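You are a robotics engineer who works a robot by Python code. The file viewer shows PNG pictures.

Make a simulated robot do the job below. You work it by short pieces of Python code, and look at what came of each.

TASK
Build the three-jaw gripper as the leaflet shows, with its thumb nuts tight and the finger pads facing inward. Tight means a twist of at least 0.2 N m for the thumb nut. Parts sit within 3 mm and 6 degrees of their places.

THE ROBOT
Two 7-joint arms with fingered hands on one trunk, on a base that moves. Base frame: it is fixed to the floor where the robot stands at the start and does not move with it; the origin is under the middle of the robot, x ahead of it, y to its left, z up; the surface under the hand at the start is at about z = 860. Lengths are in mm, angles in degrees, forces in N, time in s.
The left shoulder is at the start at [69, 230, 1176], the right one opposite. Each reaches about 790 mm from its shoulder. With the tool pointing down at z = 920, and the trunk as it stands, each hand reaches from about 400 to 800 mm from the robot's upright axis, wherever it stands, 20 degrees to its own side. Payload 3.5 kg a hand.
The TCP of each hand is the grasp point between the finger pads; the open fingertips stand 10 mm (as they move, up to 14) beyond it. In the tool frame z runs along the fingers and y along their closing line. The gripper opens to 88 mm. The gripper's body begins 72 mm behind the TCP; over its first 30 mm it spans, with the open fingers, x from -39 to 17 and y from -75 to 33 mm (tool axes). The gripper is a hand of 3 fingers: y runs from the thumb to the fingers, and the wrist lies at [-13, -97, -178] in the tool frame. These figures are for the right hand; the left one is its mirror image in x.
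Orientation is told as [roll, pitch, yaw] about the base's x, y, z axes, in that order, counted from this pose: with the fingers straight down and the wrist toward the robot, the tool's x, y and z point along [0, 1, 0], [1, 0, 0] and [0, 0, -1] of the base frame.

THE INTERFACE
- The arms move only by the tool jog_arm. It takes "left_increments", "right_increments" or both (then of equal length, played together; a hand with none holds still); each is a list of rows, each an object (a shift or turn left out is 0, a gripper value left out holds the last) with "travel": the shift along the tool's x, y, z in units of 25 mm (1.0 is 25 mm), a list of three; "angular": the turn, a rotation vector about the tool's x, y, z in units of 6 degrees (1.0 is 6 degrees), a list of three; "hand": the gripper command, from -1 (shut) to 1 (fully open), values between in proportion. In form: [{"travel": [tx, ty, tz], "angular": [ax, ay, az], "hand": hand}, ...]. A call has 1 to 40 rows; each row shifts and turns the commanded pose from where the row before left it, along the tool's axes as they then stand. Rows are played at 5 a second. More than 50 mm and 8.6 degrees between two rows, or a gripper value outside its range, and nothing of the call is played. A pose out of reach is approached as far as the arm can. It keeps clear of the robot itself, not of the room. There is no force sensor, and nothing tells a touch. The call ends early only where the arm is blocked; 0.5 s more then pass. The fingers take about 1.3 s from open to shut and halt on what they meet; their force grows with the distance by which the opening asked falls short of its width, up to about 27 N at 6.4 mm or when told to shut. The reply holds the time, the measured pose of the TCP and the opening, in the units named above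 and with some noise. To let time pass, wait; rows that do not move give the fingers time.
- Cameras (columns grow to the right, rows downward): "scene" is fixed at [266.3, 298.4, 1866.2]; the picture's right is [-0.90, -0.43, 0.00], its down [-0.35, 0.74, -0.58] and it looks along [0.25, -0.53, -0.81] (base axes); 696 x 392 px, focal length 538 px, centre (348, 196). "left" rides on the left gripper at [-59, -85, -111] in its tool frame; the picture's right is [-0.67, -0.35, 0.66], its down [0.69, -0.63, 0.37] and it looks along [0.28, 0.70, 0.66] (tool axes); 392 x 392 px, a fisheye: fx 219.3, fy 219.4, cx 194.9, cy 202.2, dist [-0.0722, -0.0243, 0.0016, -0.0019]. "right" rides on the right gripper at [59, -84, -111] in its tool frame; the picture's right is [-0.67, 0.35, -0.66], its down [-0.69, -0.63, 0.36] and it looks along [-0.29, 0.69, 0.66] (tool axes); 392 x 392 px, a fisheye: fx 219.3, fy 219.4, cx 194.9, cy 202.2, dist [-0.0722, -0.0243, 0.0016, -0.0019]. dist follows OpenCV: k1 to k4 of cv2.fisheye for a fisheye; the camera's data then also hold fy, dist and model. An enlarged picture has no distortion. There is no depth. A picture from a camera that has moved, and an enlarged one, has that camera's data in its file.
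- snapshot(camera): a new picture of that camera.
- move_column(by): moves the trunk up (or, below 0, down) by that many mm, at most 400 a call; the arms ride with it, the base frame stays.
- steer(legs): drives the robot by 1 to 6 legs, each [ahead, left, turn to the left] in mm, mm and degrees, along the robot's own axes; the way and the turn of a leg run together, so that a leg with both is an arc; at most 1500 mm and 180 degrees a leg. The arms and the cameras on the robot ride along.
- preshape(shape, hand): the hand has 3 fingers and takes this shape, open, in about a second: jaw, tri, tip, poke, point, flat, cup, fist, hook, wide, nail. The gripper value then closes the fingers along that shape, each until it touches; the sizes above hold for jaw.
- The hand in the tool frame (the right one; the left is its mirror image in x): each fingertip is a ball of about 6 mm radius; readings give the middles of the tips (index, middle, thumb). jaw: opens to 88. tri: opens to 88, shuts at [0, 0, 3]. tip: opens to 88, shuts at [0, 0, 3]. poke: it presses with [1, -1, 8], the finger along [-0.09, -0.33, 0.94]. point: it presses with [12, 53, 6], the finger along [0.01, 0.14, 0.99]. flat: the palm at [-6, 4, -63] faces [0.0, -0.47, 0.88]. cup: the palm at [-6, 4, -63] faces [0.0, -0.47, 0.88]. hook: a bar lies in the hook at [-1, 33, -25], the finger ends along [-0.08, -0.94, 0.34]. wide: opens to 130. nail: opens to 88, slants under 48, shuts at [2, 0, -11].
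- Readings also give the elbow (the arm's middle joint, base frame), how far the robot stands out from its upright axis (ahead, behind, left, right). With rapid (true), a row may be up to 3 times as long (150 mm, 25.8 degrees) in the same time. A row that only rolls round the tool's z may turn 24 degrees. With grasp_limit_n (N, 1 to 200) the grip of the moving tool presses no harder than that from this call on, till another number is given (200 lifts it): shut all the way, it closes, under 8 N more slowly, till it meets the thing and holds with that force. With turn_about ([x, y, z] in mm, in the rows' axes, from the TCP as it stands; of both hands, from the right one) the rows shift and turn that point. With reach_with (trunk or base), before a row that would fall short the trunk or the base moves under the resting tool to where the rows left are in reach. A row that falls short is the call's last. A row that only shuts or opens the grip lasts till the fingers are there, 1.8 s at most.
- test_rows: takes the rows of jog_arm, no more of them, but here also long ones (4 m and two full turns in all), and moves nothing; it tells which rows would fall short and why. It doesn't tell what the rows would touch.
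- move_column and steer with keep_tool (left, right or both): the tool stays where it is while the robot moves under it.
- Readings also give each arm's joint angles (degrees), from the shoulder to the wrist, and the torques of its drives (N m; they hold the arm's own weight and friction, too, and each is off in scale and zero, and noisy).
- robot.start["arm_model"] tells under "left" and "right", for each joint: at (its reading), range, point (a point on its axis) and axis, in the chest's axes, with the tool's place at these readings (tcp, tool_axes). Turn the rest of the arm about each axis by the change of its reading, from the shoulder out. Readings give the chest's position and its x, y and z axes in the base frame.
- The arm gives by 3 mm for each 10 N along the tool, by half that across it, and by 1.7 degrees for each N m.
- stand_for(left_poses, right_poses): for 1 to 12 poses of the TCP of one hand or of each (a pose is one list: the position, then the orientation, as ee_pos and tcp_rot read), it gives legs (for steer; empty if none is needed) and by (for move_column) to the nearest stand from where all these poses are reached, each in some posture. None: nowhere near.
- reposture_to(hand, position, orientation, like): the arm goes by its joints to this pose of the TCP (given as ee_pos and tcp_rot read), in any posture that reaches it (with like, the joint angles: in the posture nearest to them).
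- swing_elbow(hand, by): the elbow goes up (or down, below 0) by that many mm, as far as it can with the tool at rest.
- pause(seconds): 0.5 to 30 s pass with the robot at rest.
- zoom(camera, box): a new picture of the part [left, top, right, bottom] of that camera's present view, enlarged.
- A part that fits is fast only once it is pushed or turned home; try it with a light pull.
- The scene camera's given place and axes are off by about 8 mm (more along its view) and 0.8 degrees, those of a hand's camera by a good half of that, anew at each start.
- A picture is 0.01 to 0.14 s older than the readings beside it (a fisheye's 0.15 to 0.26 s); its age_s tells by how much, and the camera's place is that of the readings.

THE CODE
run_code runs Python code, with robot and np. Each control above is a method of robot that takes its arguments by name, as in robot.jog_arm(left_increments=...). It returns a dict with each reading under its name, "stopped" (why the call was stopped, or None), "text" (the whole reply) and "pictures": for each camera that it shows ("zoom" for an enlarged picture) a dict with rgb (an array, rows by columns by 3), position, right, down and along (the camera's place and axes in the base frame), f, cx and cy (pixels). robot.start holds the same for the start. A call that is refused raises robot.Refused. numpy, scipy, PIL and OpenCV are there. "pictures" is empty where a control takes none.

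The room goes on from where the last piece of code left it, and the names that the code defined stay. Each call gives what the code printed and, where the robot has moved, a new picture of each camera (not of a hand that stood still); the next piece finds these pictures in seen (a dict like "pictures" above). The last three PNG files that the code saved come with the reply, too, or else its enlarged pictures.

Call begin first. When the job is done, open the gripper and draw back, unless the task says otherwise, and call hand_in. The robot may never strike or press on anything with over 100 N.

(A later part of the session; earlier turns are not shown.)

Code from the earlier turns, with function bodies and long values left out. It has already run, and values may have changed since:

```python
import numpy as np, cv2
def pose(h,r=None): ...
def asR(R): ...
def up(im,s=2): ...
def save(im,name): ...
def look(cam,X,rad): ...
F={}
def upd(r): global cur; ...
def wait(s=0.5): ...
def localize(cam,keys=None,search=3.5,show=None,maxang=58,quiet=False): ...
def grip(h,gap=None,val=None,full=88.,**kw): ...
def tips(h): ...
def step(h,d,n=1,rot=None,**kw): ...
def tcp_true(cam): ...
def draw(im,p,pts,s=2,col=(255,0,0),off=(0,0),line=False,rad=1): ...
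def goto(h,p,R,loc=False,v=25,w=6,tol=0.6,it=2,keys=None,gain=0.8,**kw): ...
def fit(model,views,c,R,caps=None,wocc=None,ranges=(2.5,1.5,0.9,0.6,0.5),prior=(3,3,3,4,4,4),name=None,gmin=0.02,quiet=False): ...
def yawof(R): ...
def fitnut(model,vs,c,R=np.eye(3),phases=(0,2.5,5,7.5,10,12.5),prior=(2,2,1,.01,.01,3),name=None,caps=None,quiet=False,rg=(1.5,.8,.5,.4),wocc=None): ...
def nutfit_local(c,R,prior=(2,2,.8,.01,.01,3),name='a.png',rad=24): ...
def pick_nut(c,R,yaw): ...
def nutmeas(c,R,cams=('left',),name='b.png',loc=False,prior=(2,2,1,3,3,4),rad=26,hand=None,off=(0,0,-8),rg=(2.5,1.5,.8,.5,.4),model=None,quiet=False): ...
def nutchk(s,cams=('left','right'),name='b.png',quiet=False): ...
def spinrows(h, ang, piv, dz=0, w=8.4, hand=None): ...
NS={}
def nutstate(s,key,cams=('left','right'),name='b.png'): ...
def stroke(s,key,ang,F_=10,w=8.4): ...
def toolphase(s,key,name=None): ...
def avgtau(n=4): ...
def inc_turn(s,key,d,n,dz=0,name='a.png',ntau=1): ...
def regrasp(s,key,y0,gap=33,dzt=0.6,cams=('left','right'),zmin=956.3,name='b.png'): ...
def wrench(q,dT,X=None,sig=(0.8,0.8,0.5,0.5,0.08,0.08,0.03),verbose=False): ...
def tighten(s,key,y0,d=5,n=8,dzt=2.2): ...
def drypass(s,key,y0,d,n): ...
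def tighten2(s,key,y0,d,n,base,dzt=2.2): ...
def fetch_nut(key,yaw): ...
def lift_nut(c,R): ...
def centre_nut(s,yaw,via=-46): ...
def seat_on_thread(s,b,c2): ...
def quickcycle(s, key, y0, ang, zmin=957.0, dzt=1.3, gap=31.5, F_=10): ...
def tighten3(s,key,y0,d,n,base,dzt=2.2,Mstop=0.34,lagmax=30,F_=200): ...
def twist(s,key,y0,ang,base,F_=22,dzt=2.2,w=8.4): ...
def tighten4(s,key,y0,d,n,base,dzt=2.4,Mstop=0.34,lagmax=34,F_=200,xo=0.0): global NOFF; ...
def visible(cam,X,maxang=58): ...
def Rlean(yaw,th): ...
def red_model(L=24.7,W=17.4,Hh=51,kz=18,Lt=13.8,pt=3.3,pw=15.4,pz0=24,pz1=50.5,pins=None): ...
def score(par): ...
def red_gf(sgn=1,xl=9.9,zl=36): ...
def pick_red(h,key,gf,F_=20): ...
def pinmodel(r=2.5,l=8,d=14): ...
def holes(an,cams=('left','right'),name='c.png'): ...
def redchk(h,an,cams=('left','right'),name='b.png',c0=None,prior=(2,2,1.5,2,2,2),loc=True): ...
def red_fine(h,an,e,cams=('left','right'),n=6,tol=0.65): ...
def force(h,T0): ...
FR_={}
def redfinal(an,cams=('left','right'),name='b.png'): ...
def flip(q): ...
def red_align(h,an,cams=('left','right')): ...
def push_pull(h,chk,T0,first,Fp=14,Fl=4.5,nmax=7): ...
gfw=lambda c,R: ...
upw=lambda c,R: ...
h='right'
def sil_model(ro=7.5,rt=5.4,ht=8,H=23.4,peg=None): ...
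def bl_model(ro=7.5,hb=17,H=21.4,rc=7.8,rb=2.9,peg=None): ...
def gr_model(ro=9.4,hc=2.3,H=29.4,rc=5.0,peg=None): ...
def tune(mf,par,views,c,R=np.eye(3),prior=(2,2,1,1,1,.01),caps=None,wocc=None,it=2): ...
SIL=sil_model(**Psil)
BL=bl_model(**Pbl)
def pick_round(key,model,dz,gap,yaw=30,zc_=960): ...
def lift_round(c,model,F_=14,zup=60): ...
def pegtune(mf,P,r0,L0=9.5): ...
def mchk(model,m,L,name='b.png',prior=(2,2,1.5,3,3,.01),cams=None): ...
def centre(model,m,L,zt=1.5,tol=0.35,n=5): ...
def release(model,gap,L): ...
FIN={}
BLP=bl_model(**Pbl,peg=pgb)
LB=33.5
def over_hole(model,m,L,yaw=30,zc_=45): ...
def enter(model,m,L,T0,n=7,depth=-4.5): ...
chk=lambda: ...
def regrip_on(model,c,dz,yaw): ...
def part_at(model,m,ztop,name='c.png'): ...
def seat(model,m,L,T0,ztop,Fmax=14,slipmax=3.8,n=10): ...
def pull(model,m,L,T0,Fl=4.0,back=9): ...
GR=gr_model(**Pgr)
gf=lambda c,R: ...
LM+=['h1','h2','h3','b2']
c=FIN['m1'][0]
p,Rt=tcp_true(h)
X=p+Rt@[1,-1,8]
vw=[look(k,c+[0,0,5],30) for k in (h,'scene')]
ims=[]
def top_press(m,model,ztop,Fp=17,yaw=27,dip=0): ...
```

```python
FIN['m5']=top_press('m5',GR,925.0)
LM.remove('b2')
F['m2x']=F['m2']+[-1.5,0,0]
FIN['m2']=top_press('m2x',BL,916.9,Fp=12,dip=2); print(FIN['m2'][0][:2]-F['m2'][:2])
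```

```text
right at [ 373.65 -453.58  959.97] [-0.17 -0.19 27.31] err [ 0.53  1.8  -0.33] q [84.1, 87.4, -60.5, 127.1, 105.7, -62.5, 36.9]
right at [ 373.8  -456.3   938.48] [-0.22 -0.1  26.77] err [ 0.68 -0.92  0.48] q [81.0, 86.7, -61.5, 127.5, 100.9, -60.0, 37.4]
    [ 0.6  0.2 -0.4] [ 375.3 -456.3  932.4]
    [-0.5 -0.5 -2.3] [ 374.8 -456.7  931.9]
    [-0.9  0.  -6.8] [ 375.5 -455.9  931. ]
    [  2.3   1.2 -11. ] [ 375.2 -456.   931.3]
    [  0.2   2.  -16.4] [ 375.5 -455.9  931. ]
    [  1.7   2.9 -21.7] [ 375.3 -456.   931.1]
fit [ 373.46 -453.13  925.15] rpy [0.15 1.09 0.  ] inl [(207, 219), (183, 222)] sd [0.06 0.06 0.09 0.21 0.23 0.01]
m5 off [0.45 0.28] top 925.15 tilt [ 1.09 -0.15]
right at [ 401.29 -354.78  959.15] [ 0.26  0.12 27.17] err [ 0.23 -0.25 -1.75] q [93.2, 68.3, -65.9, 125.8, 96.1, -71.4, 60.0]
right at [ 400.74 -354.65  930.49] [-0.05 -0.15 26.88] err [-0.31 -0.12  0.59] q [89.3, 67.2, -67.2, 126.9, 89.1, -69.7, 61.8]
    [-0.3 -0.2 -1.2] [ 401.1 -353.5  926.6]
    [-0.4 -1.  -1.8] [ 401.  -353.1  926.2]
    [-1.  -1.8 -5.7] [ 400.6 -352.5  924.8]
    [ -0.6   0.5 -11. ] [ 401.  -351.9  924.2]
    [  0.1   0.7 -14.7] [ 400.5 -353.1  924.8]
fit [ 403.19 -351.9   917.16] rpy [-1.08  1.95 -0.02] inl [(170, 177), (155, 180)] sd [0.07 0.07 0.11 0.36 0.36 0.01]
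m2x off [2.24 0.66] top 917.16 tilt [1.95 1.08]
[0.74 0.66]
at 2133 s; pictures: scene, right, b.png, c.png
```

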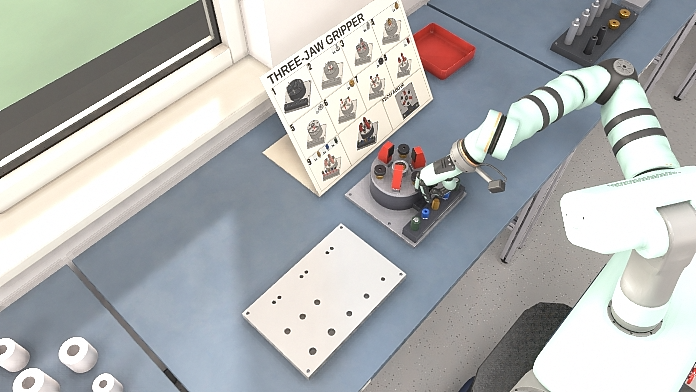

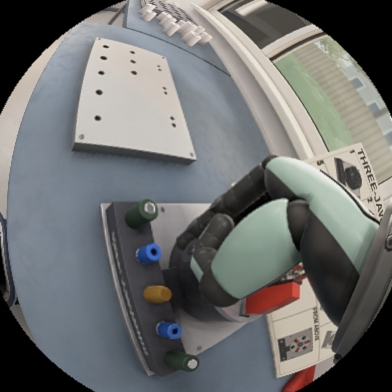

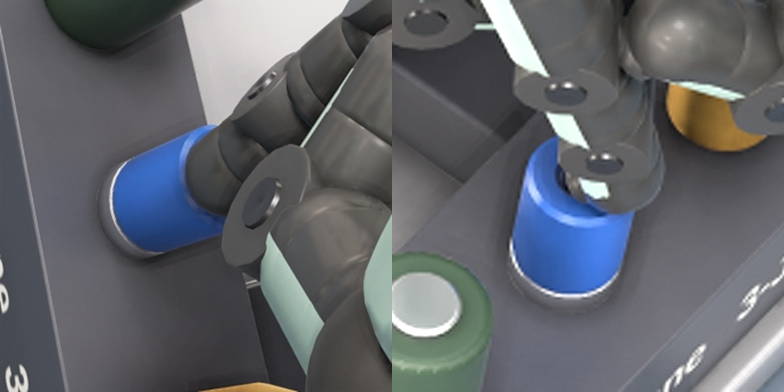

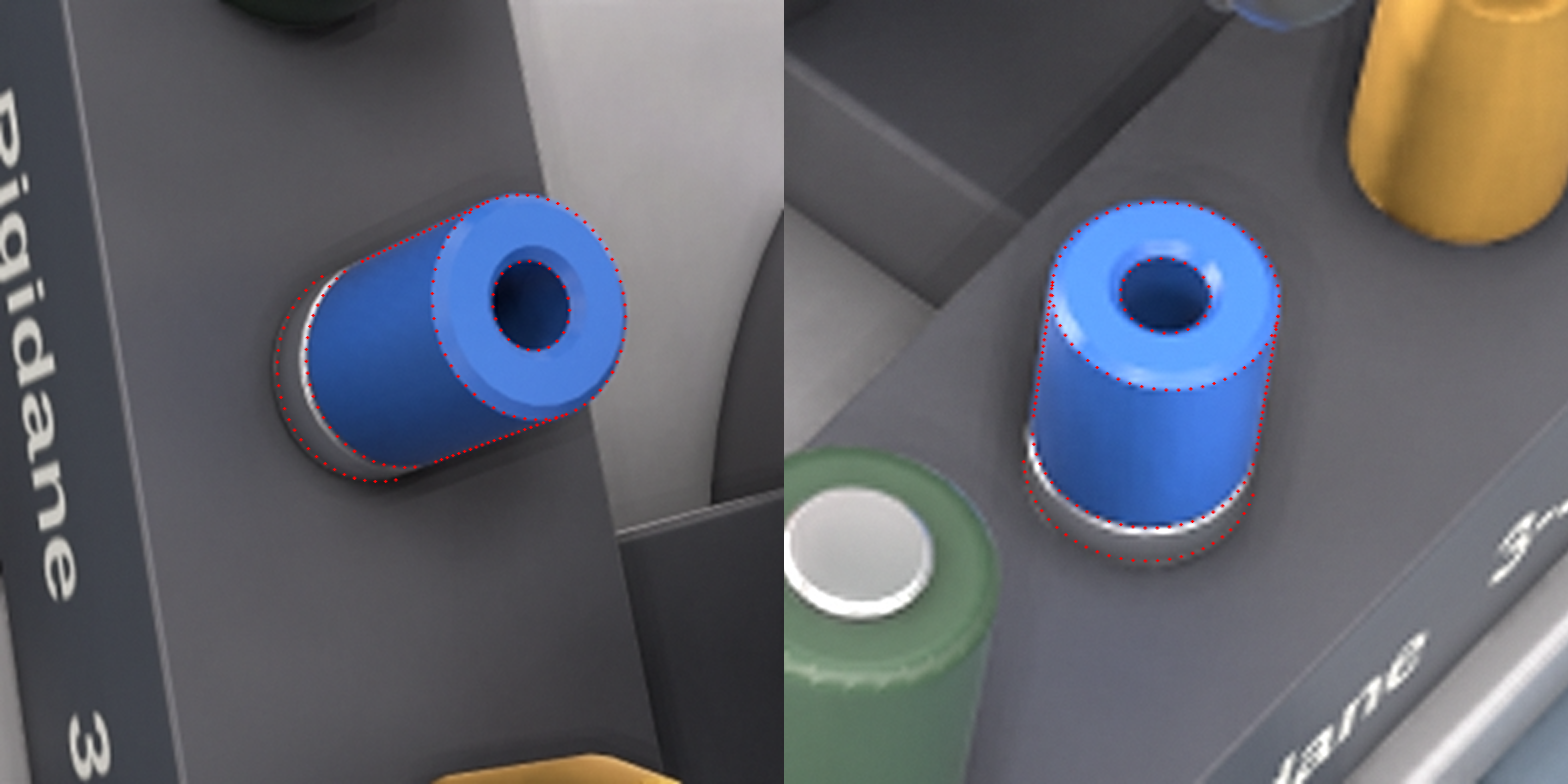

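```python
F['b2']=FIN['m2'][0]-[0,0,1]; LM.append('b2'); LM.remove('b4')
goto(h,(375,-415,985),27,it=1)
upd(robot.preshape(shape='tri',hand='right')); wait(); grip(h,20); wait(); tips(h)
c=FIN['m4'][0]
goto(h,(c[0]-0.8,c[1]-0.4,c[2]+24),27,it=2,loc=True); wait()
for d_ in (-12,6.0):
    c=regrip_on(BL,c,d_,27)
```

```text
right at [ 374.4  -416.65  984.2 ] [ 0.05 -0.17 26.85] err [-0.6  -1.65 -0.8 ] q [90.3, 82.2, -61.3, 128.6, 105.6, -68.1, 47.6]
right gap 21.8 [[6.2, 15.9, 2.9], [-7.0, 15.3, 3.3], [-0.4, -15.6, 2.8]]
right gap 20.8 [[6.2, 15.9, 2.9], [-7.0, 15.3, 3.3], [-0.2, -17.2, 2.1]]
right at [ 381.93 -419.79  941.9 ] [-0.09  0.05 26.88] err [-0.17  0.15  0.92] q [84.6, 80.2, -63.1, 128.2, 97.1, -64.1, 47.0]
fit [ 382.96 -419.54  916.98] rpy [-0.37  0.21 -0.  ] inl [(149, 152), (158, 174)] sd [0.08 0.08 0.11 0.39 0.38 0.01]
  approach err [  0.45  -0.35 -12.97]
  approach err [ 0.37 -0.39  0.67]
  approach err [-0.37 -0.13  0.48]
  part [ 381.61 -418.9   916.95] [-0.  0. -0.] [(137, 141)]
in tool [ 0.35  0.45 11.52]
fit [ 382.85 -419.4   917.2 ] rpy [-0.34  0.51 -0.  ] inl [(137, 141), (131, 153)] sd [0.08 0.08 0.11 0.4  0.39 0.01]
  approach err [  0.4   -0.19 -18.45]
  approach err [-1.32  0.18  1.1 ]
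  approach err [-0.12 -0.22  0.34]
  part [ 382.01 -420.3   917.26] [-0.  0. -0.] [(150, 155)]
in tool [ 0.17  0.63 -6.34]
at 2145 s; pictures: scene, right, c.png, a.png
```

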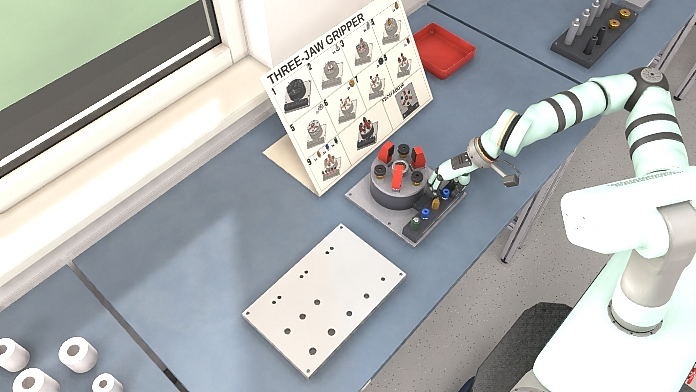

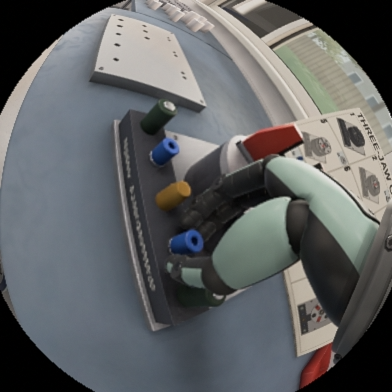

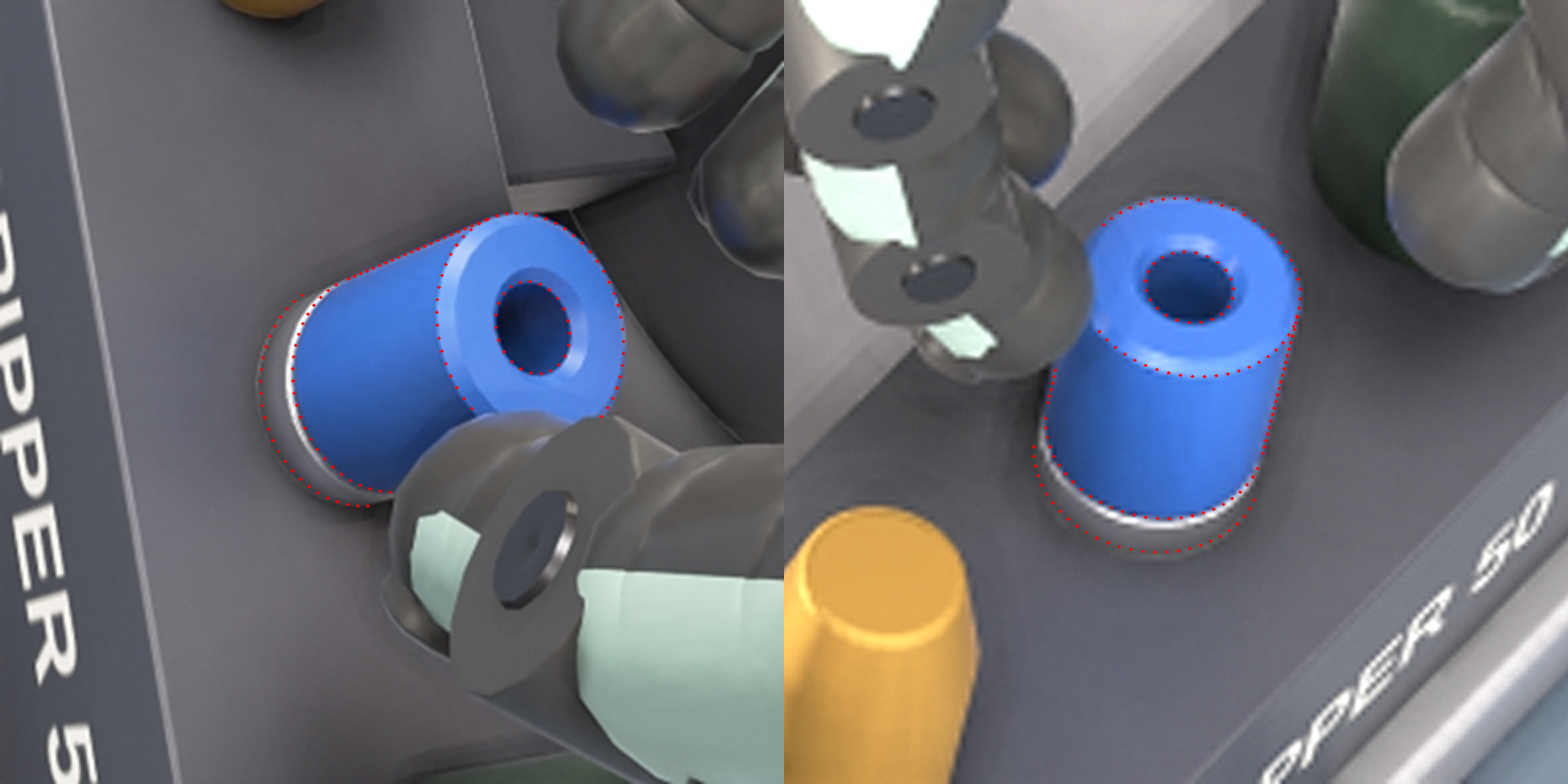

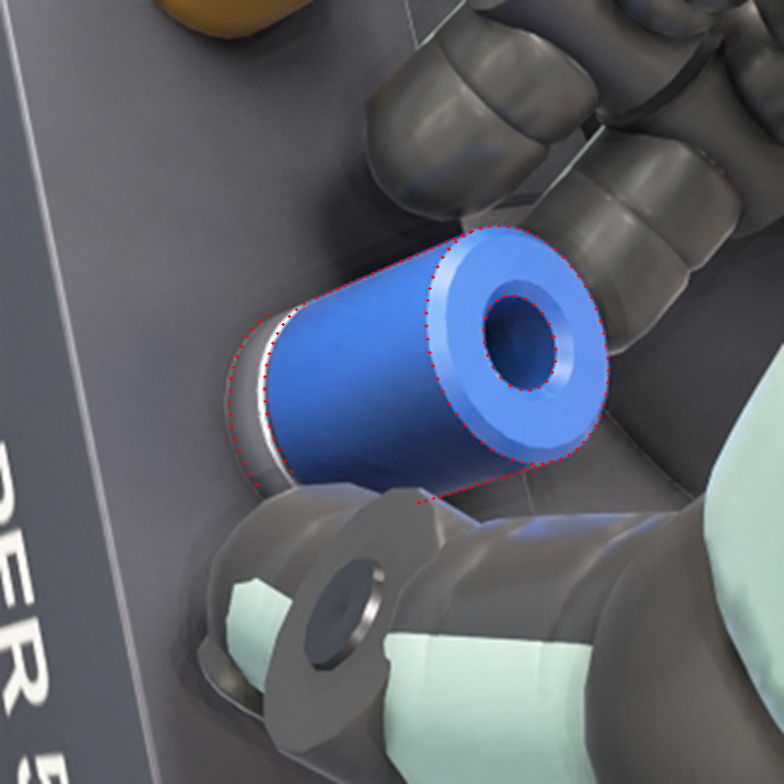

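```python
T0=avgtau(4)
grip(h,val=-1,grasp_limit_n=12); wait(1.0); print(force(h,T0).round(1))
print(pull(BLP,'m4',LB,T0,Fl=3.5,back=8))
FIN['m4']=release(BL,20,21); print(FIN['m4'][1][:2,2]*57.3)
```

```text
right gap 11.3 [[6.5, 9.9, 3.1], [-7.8, 10.6, 3.1], [0.0, -10.8, 2.1]]
[ 1.1 -0.6  1.8]
fit [ 382.58 -419.43  917.1 ] rpy [0.2  0.32 0.07] inl [(97, 101), (88, 103)] sd [0.1  0.09 0.12 0.54 0.53 0.01]
  in hand [-0.32  0.6  -5.91] part z in tool [ -0.32   0.52 -57.3 ]
  tip [ -0.4    0.44 -10.9 ] tilt [ 0.32 -0.2 ] top z 917.1
   force [-0.7 -1.9  3.8]
fit [ 382.59 -419.68  917.16] rpy [0.66 0.15 0.09] inl [(87, 95), (90, 102)] sd [0.1  0.1  0.13 0.55 0.52 0.01]
  in hand [-0.45  0.91 -5.33] part z in tool [ -0.64   0.18 -57.3 ]
  tip [ -0.29   0.46 -10.83] tilt [ 0.15 -0.66] top z 917.16
PULL 3.8 N rose 0.06
back [-0.3 -0.1 -6.7]
fit [ 382.83 -419.49  917.08] rpy [0.31 0.48 0.05] inl [(100, 109), (105, 116)] sd [0.08 0.08 0.12 0.56 0.55 0.01]
  in hand [-0.67  0.5  -7.58] part z in tool [ -0.58   0.8  -57.29]
  tip [ -0.25   0.45 -10.92] tilt [ 0.48 -0.31] top z 917.08
(np.float64(3.7681432995416397), np.float64(0.06313040355530575), np.float64(917.0824791586757))
right gap 18.8 [[8.1, 15.7, 2.9], [-8.2, 15.6, 3.1], [-1.7, -16.2, 2.2]]
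fit [ 382.77 -419.7   916.99] rpy [-0.01 -0.3   0.  ] inl [(171, 176), (166, 180)] sd [0.07 0.07 0.11 0.37 0.37 0.01]
[-0.3   0.01]
at 2157 s; pictures: scene, right, b.png, c.png
```

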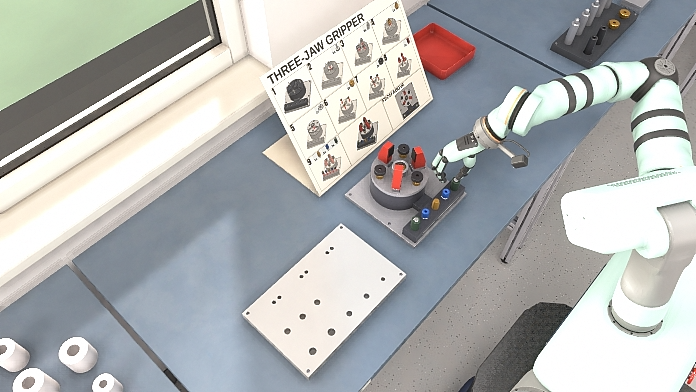

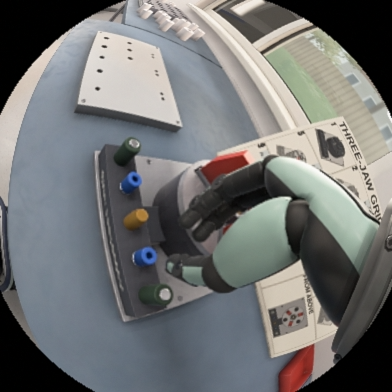

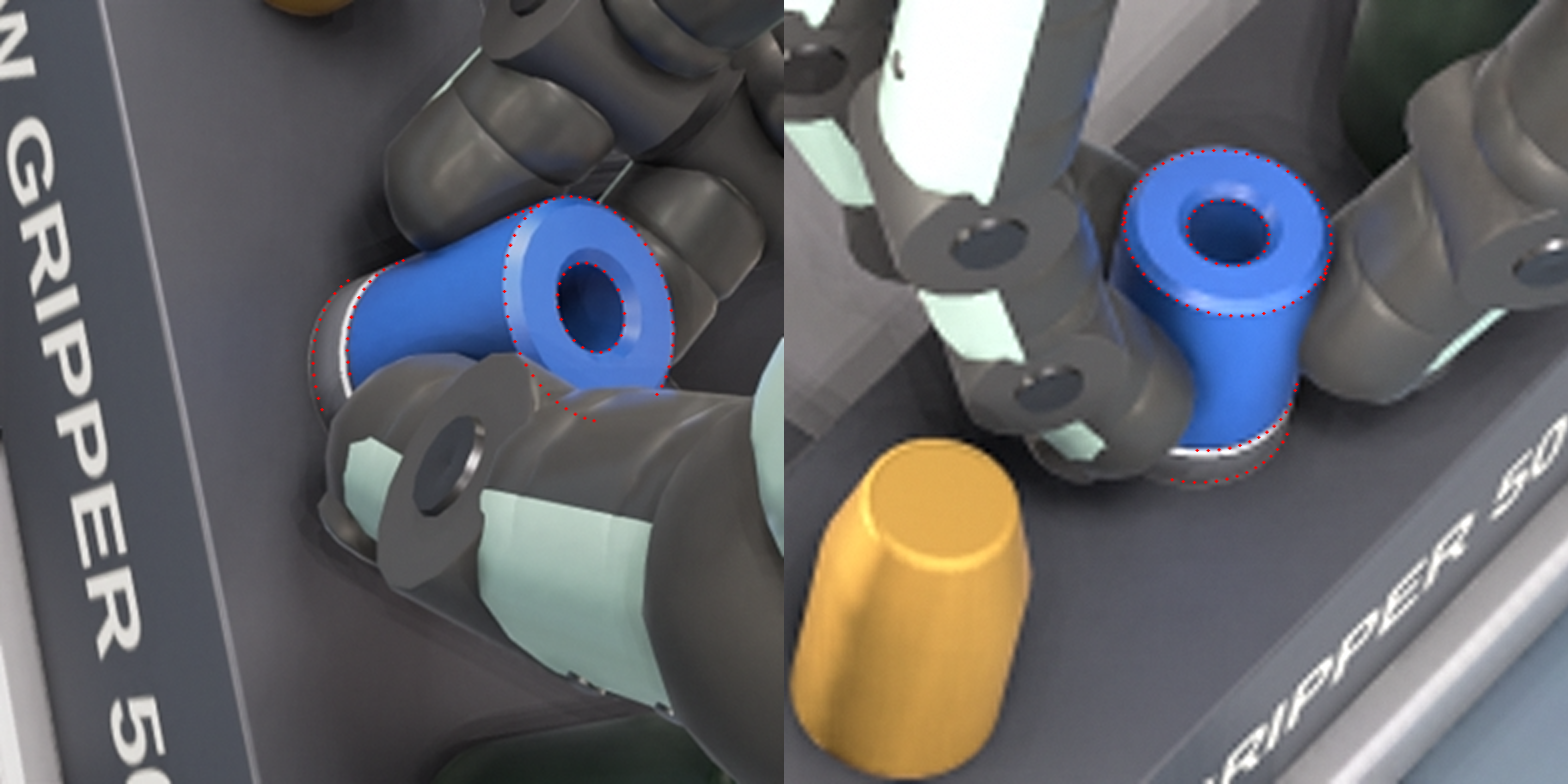

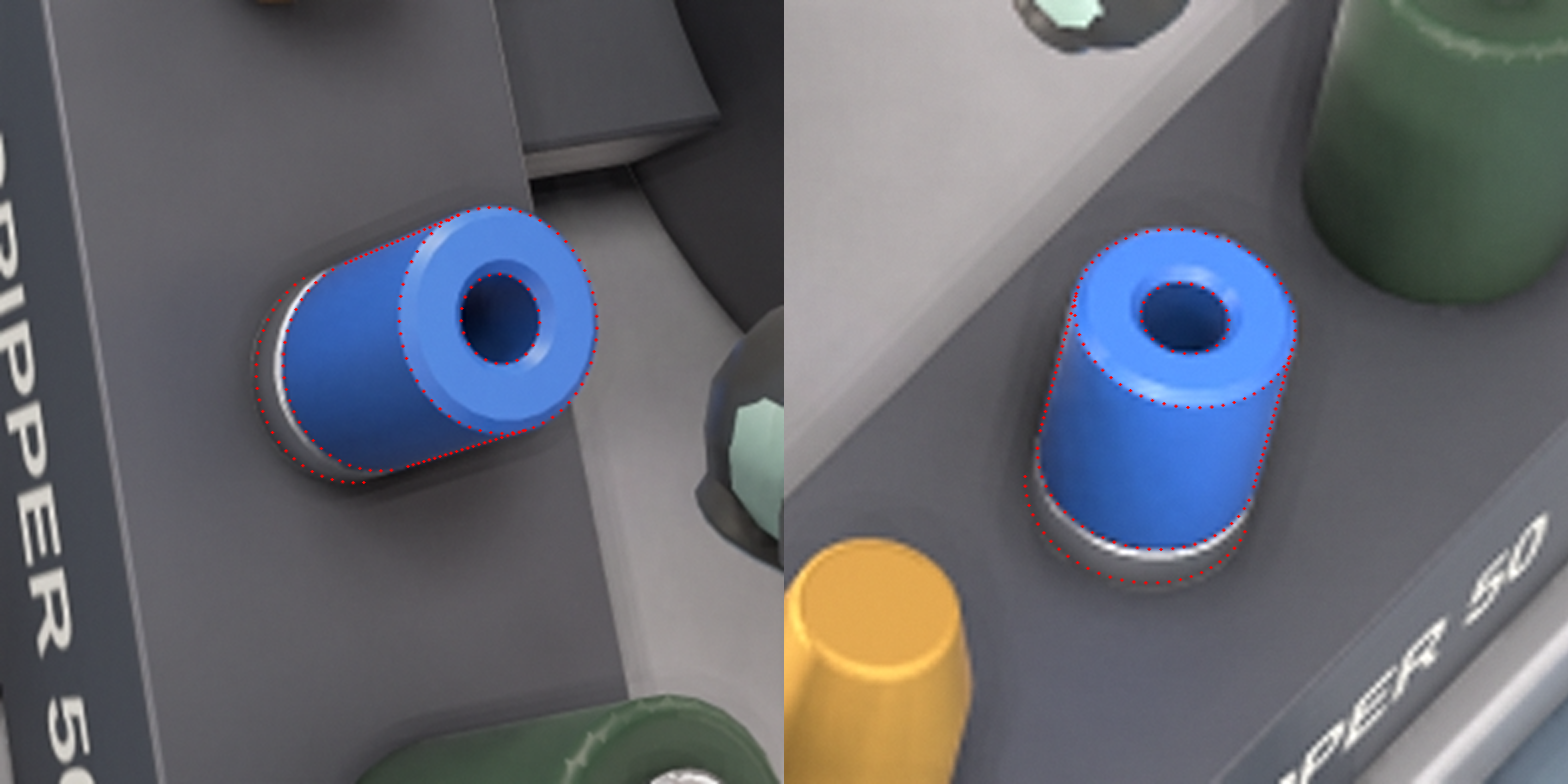

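```python
F['b4']=FIN['m4'][0]-[0,0,1]; LM.append('b4'); LM.remove('b2')
c=FIN['m2'][0]
goto(h,(c[0]-1.3,c[1]-0.9,968),27,it=1)
goto(h,(c[0]-1.3,c[1]-0.9,c[2]+24),27,it=2,loc=True); wait()
for d_ in (-12,6.0):
    c=regrip_on(BL,c,d_,27)
p,Rt=tcp_true(h)
if np.linalg.norm((Rt.T@(c-p))[:2]-[0.3,0.8])<1.5:
    T0=avgtau(4)
    grip(h,val=-1,grasp_limit_n=12); wait(1.0); print(force(h,T0).round(1))
    b,c2,R2=mchk(BLP,'m2',LB)
    e=c2[:2]-F['m2'][:2]-[0,0.2]
    step(h,(-e[0],-e[1],-4.5),n=3); wait(); b,c2,R2=mchk(BLP,'m2',LB); print(force(h,T0).round(1))
    for i in range(3):
        if np.linalg.norm(R2[:2,2])*57.3<1.0: break
        e=R2[:2,2]*22; step(h,(-e[0]*1.2,-e[1]*1.2,0)); wait(); b,c2,R2=mchk(BLP,'m2',LB); print(force(h,T0).round(1))
    step(h,(0,0,3)); wait(); mchk(BLP,'m2',LB)
    FIN['m2']=release(BL,20,21); print(FIN['m2'][1][:2,2]*57.3)
```

```text
right at [ 402.63 -353.47  967.25] [ 0.08 -0.03 26.88] err [ 0.74 -0.67 -0.75] q [94.1, 68.0, -65.8, 125.3, 96.8, -72.0, 60.5]
right at [ 402.22 -351.81  941.38] [ 0.11  0.09 27.18] err [0.33 0.99 0.22] q [90.8, 66.8, -67.0, 126.1, 91.5, -70.4, 61.2]
fit [ 403.2  -351.9   917.09] rpy [-1.05  2.14 -0.02] inl [(148, 153), (144, 174)] sd [0.08 0.08 0.11 0.37 0.37 0.01]
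  approach err [  0.38  -0.71 -12.31]
  approach err [-0.05  0.19  1.24]
  approach err [-0.5  -0.79 -0.32]
  approach err [-0.9   0.46  0.8 ]
  part [ 402.47 -351.24  918.36] [-0.  0.  0.] [(112, 141)]
in tool [ 1.09  0.22 11.2 ]
fit [ 403.19 -351.97  917.09] rpy [-0.91  2.17 -0.02] inl [(128, 142), (138, 155)] sd [0.08 0.07 0.11 0.38 0.38 0.01]
  approach err [  0.76   0.46 -18.93]
  approach err [ 0.7  -0.67 -0.51]
  approach err [-0.63 -0.56  1.33]
  approach err [ 0.35  0.59 -0.08]
  part [ 402.99 -351.74  917.36] [-0.  0. -0.] [(133, 157)]
in tool [ 0.68  1.35 -5.92]
right gap 9.0 [[7.2, 11.4, 3.0], [-8.1, 10.1, 2.6], [0.1, -10.2, 2.0]]
[1.1 0.6 0. ]
fit [ 402.95 -351.94  917.09] rpy [-0.3   1.57  0.06] inl [(107, 121), (106, 129)] sd [0.09 0.09 0.12 0.47 0.49 0.01]
  in hand [ 0.59  1.53 -6.  ] part z in tool [ -0.34   1.34 -57.28]
  tip [ -0.42   0.45 -10.9 ] tilt [1.57 0.3 ] top z 917.09
fit [ 403.02 -352.22  916.89] rpy [-0.31  1.23  0.05] inl [(87, 96), (93, 104)] sd [0.09 0.09 0.13 0.59 0.56 0.01]
  in hand [ 0.86  1.99 -7.75] part z in tool [ -0.37   1.4  -57.28]
  tip [ -0.15   0.16 -11.1 ] tilt [1.23 0.31] top z 916.89
[-2.8 -0.  -6.3]
fit [ 403.01 -352.29  916.93] rpy [0.06 1.24 0.06] inl [(88, 96), (99, 103)] sd [0.1  0.1  0.13 0.61 0.56 0.01]
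  in hand [ 0.88  2.08 -7.61] part z in tool [ -0.69   1.22 -57.28]
  tip [ -0.17   0.31 -11.06] tilt [ 1.24 -0.06] top z 916.93
[-2.  -0.3 -5.2]
fit [ 402.65 -352.2   916.85] rpy [-0.47  0.62  0.04] inl [(96, 102), (99, 110)] sd [0.09 0.09 0.13 0.58 0.54 0.01]
  in hand [ 0.77  1.78 -7.7 ] part z in tool [ -0.     0.93 -57.29]
  tip [ -0.16   0.09 -11.15] tilt [0.62 0.47] top z 916.85
[-2.8  1.2 -7.5]
fit [ 402.59 -352.29  916.86] rpy [-0.54  0.25  0.08] inl [(86, 93), (87, 98)] sd [0.11 0.1  0.15 0.59 0.58 0.01]
  in hand [ 0.81  1.87 -6.72] part z in tool [  0.34   0.45 -57.3 ]
  tip [ -0.01  -0.04 -11.13] tilt [0.25 0.54] top z 916.86
right gap 18.9 [[7.6, 16.2, 2.8], [-7.5, 16.3, 2.8], [-0.5, -16.2, 3.1]]
fit [ 402.28 -352.29  916.99] rpy [-0.61 -0.62  0.  ] inl [(167, 176), (160, 180)] sd [0.07 0.07 0.12 0.36 0.37 0.01]
[-0.62  0.61]
at 2180 s; pictures: scene, right, a.png, b.png, c.png
```

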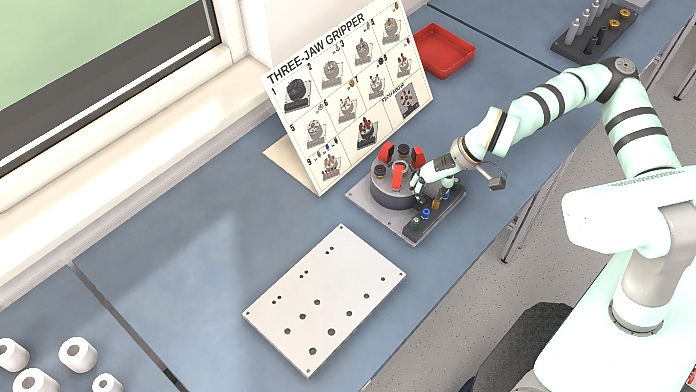

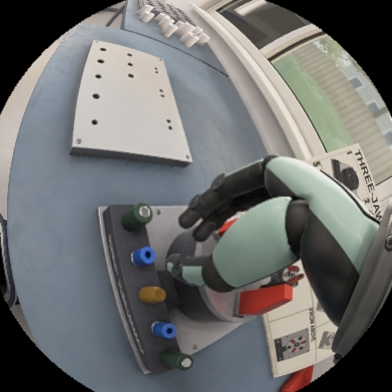

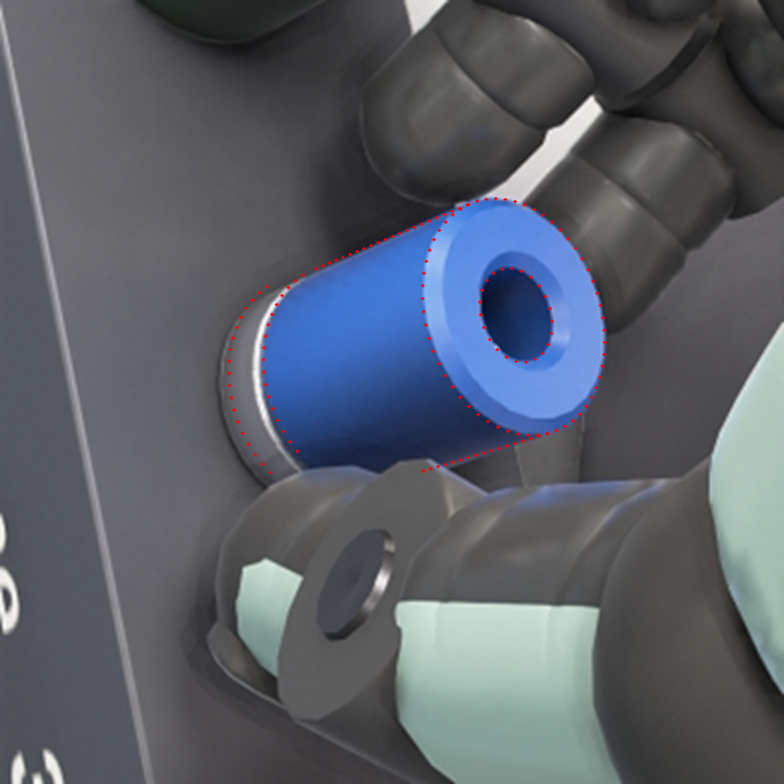

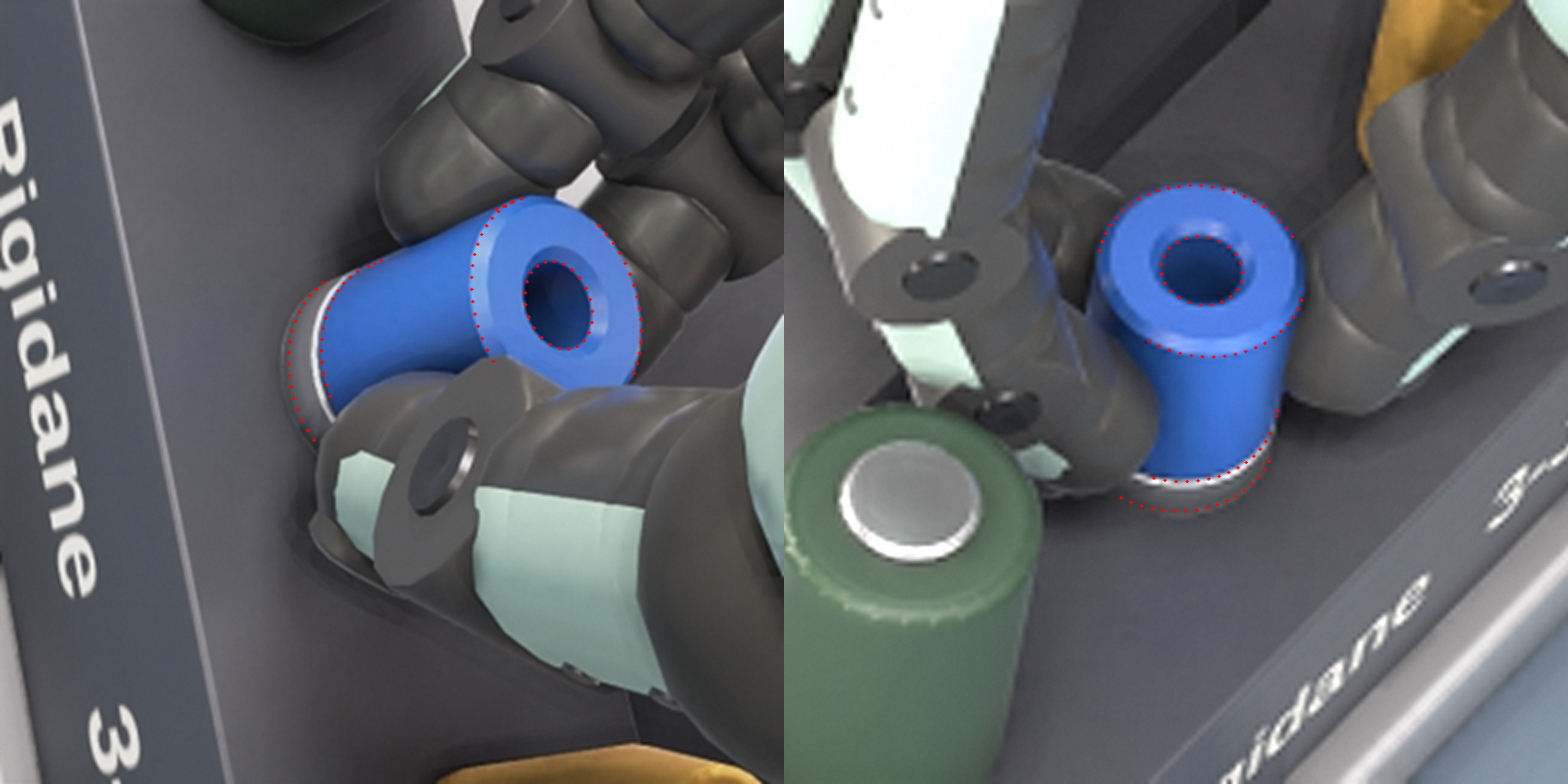

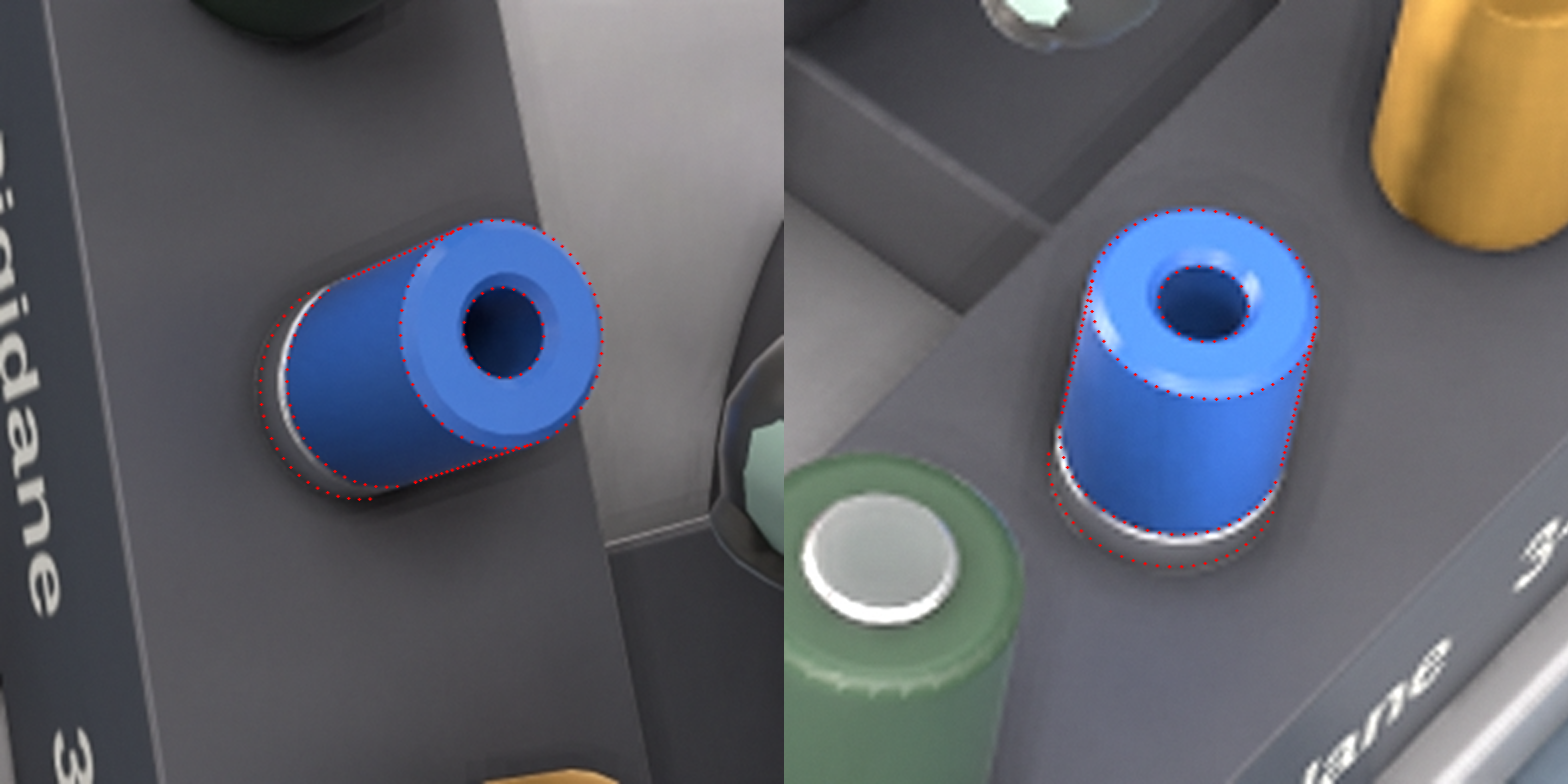

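```python
F['b2']=FIN['m2'][0]-[0,0,1]; LM.append('b2')
step(h,(-5,0,60),n=3)
goto(h,(470,-500,1070),25,it=1); wait()
localize(h); localize('scene')
save(up(look('scene',(460,-400,920),95)['rgb'],2),'a.png')
save(up(look('right',(460,-400,920),110)['rgb'],2),'b.png')
z=robot.zoom(camera='scene',box=[345,75,435,155])['pictures']['zoom']; save(up(z['rgb'],2),'c.png')
```

```text
right at [ 473.29 -499.21 1070.41] [ 0.02 -0.08 25.39] err [3.29 0.79 0.41] q [97.6, 73.4, -58.3, 93.6, 124.3, -82.3, 26.4]
loc right ['FR', 'NL', 'NR', 'TFR', 'h1', 'h2', 'h3', 'b4', 'b2'] rot [-0.01 -0.01  0.01] shift [-0.07 -0.28  0.82] res 0.11
loc scene ['FL', 'NL', 'NR', 'TFR', 'TNR', 'TFL', 'h1', 'h2', 'h3', 'b4', 'b2'] rot [-0.02 -0.    0.02] shift [-0.07  0.39 -0.02] res 0.1
at 2184 s; pictures: scene, right, a.png, b.png, c.png
```

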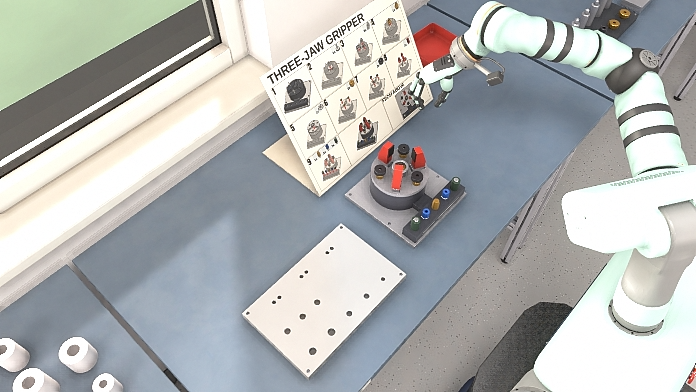

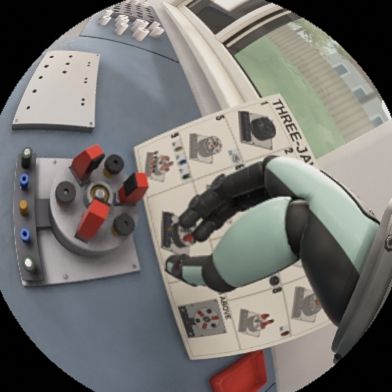

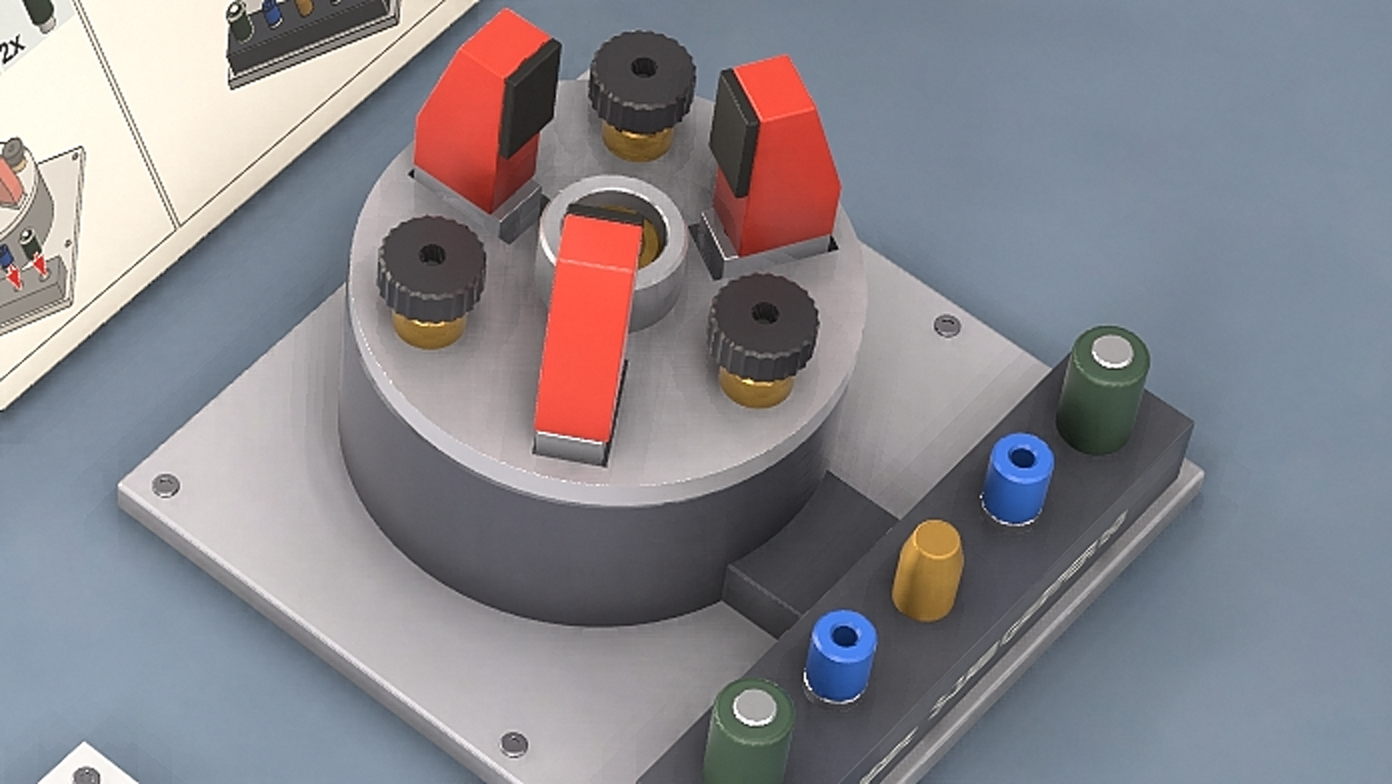

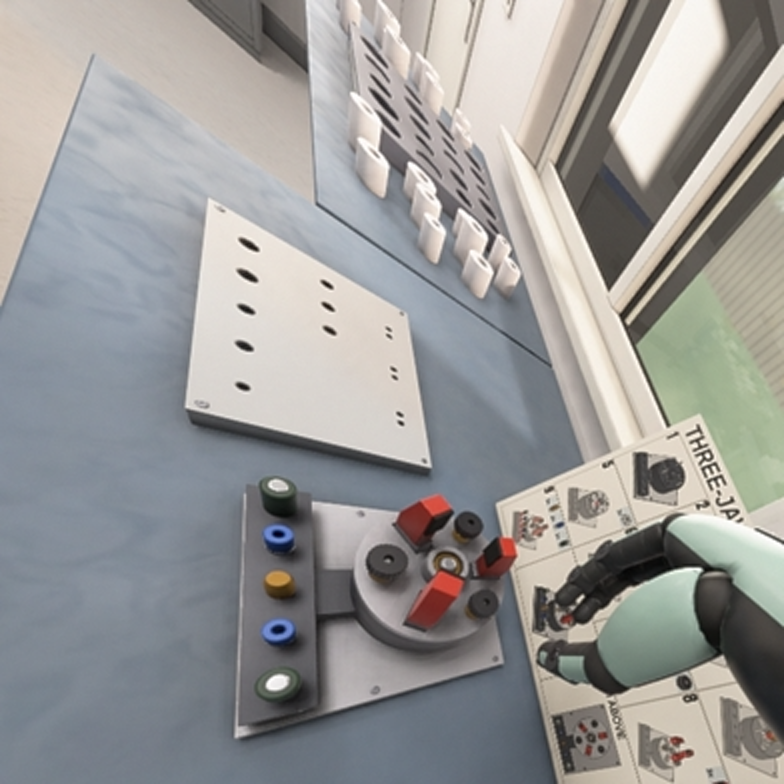

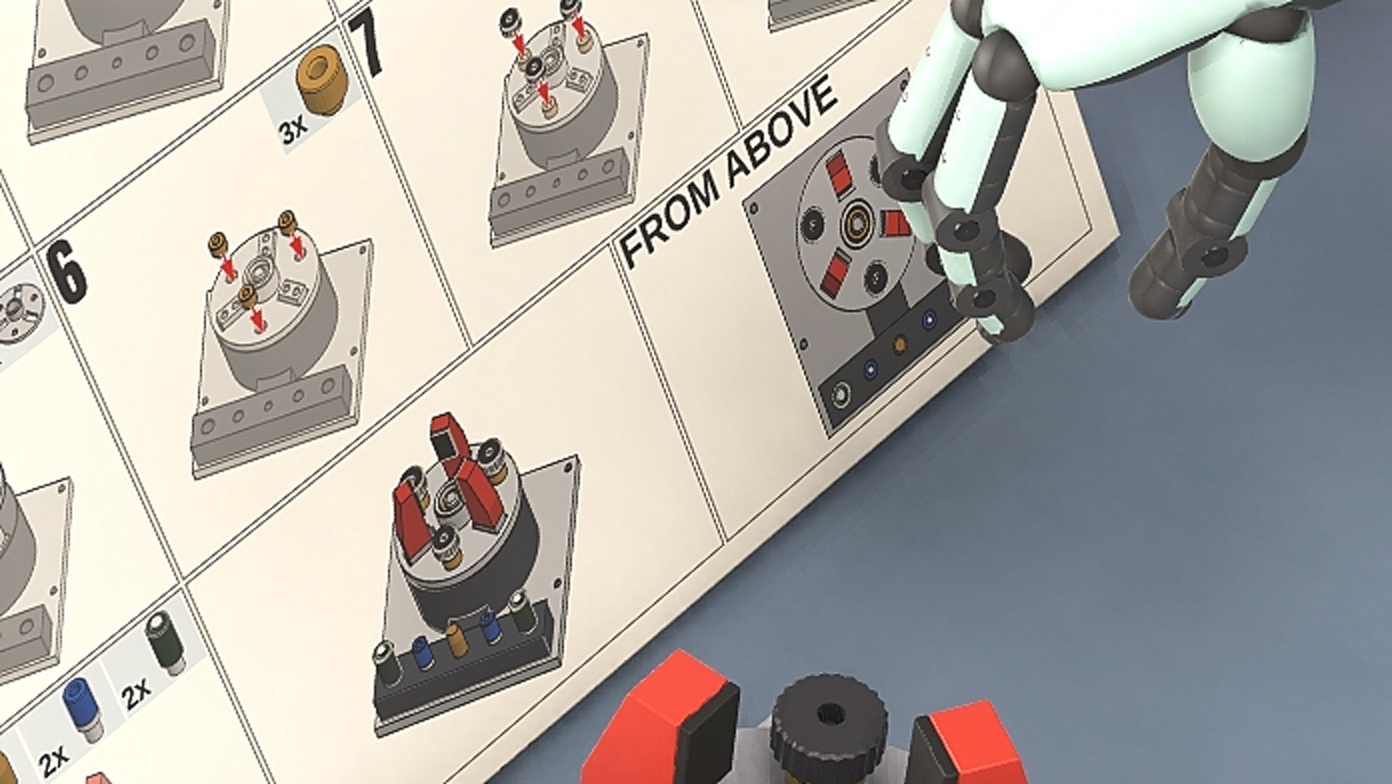

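```python
print('before',NS); print({k:(v[0].round(2),round(yawof(v[1]),1)) for k,v in FR_.items()})
cams=('right','scene')
for key in list(NS):
    s=F['s'+key] if 's'+key in F else None
    if s is not None: nutstate(s,key,cams)
for an in list(FR_): redfinal(an,cams)
for m,mod in (('m1',GR),('m2',BL),('m3',SIL),('m4',BL),('m5',GR)): part_at(mod,m,FIN[m][0][2])
```

```text
before {'A': (np.float64(956.2057605782358), np.float64(0.34987187953904453)), 'C': (np.float64(956.0568369295928), np.float64(2.115101694910229)), 'B': (np.float64(956.234278675683), np.float64(0.05208251926124774))}
{-120: (array([ 469.03, -436.37,  936.69]), np.float64(-135.0)), 120: (array([ 484.12, -386.73,  937.24]), np.float64(103.5)), 0: (array([ 520.33, -423.73,  936.84]), np.float64(-14.4))}
 nut A top 956.37 phase 0.5 off [-0.22  0.19] [(175, 187), (175, 197)] in tool [ 82.49  95.81 113.81] yaw 25.4
 nut C top 956.39 phase 1.7 off [-0.04  0.13] [(164, 185), (164, 195)] in tool [ 98.55  17.77 113.58] yaw 25.4
 nut B top 956.41 phase 0.1 off [-0.15  0.33] [(169, 187), (178, 202)] in tool [ 22.99  42.87 113.76] yaw 25.4
pins [ 0.11  0.46 -7.7 ] in slider axes [-0.4  -0.26] bottom gap 0.50 rot needed [ 0.21 -0.19 -0.6 ] [(240, 311), (212, 328)] in hand [-628.78  189.49  123.34]
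pins [ 0.24 -1.05 -7.56] in slider axes [-1.08  0.02] bottom gap 0.64 rot needed [ 0.14  0.47 -0.76] [(239, 325), (142, 214)] in hand [-576.57  187.11  123.07]
pins [-0.96  0.23 -8.33] in slider axes [-0.99 -0.05] bottom gap -0.13 rot needed [ 0.08  0.   -2.02] [(230, 295), (183, 292)] in hand [-599.92  233.6   123.86]
fit [ 412.6  -318.75  925.11] rpy [-0.03  0.82 -0.  ] inl [(204, 221), (206, 221)] sd [0.06 0.07 0.08 0.28 0.2  0.01]
m1 off [0.35 0.21] top 925.11 tilt [0.82 0.03]
fit [ 402.35 -352.34  917.02] rpy [-0.23 -0.08  0.  ] inl [(168, 176), (160, 179)] sd [0.06 0.06 0.08 0.37 0.33 0.01]
m2 off [-0.09  0.23] top 917.02 tilt [-0.08  0.23]
fit [ 392.59 -385.99  919.15] rpy [0.05 0.21 0.  ] inl [(127, 127), (123, 130)] sd [0.06 0.08 0.13 0.36 0.26 0.01]
m3 off [-0.04  0.18] top 919.15 tilt [ 0.21 -0.05]
fit [ 382.78 -419.76  917.05] rpy [0.57 0.17 0.  ] inl [(163, 168), (166, 180)] sd [0.05 0.07 0.1  0.37 0.33 0.01]
m4 off [-0.02 -0.  ] top 917.05 tilt [ 0.17 -0.57]
fit [ 373.41 -453.28  925.04] rpy [0.2  0.78 0.  ] inl [(145, 194), (195, 222)] sd [0.05 0.08 0.12 0.26 0.23 0.01]
m5 off [0.4  0.13] top 925.04 tilt [ 0.78 -0.2 ]
at 2184 s; pictures: b.png, c.png
```

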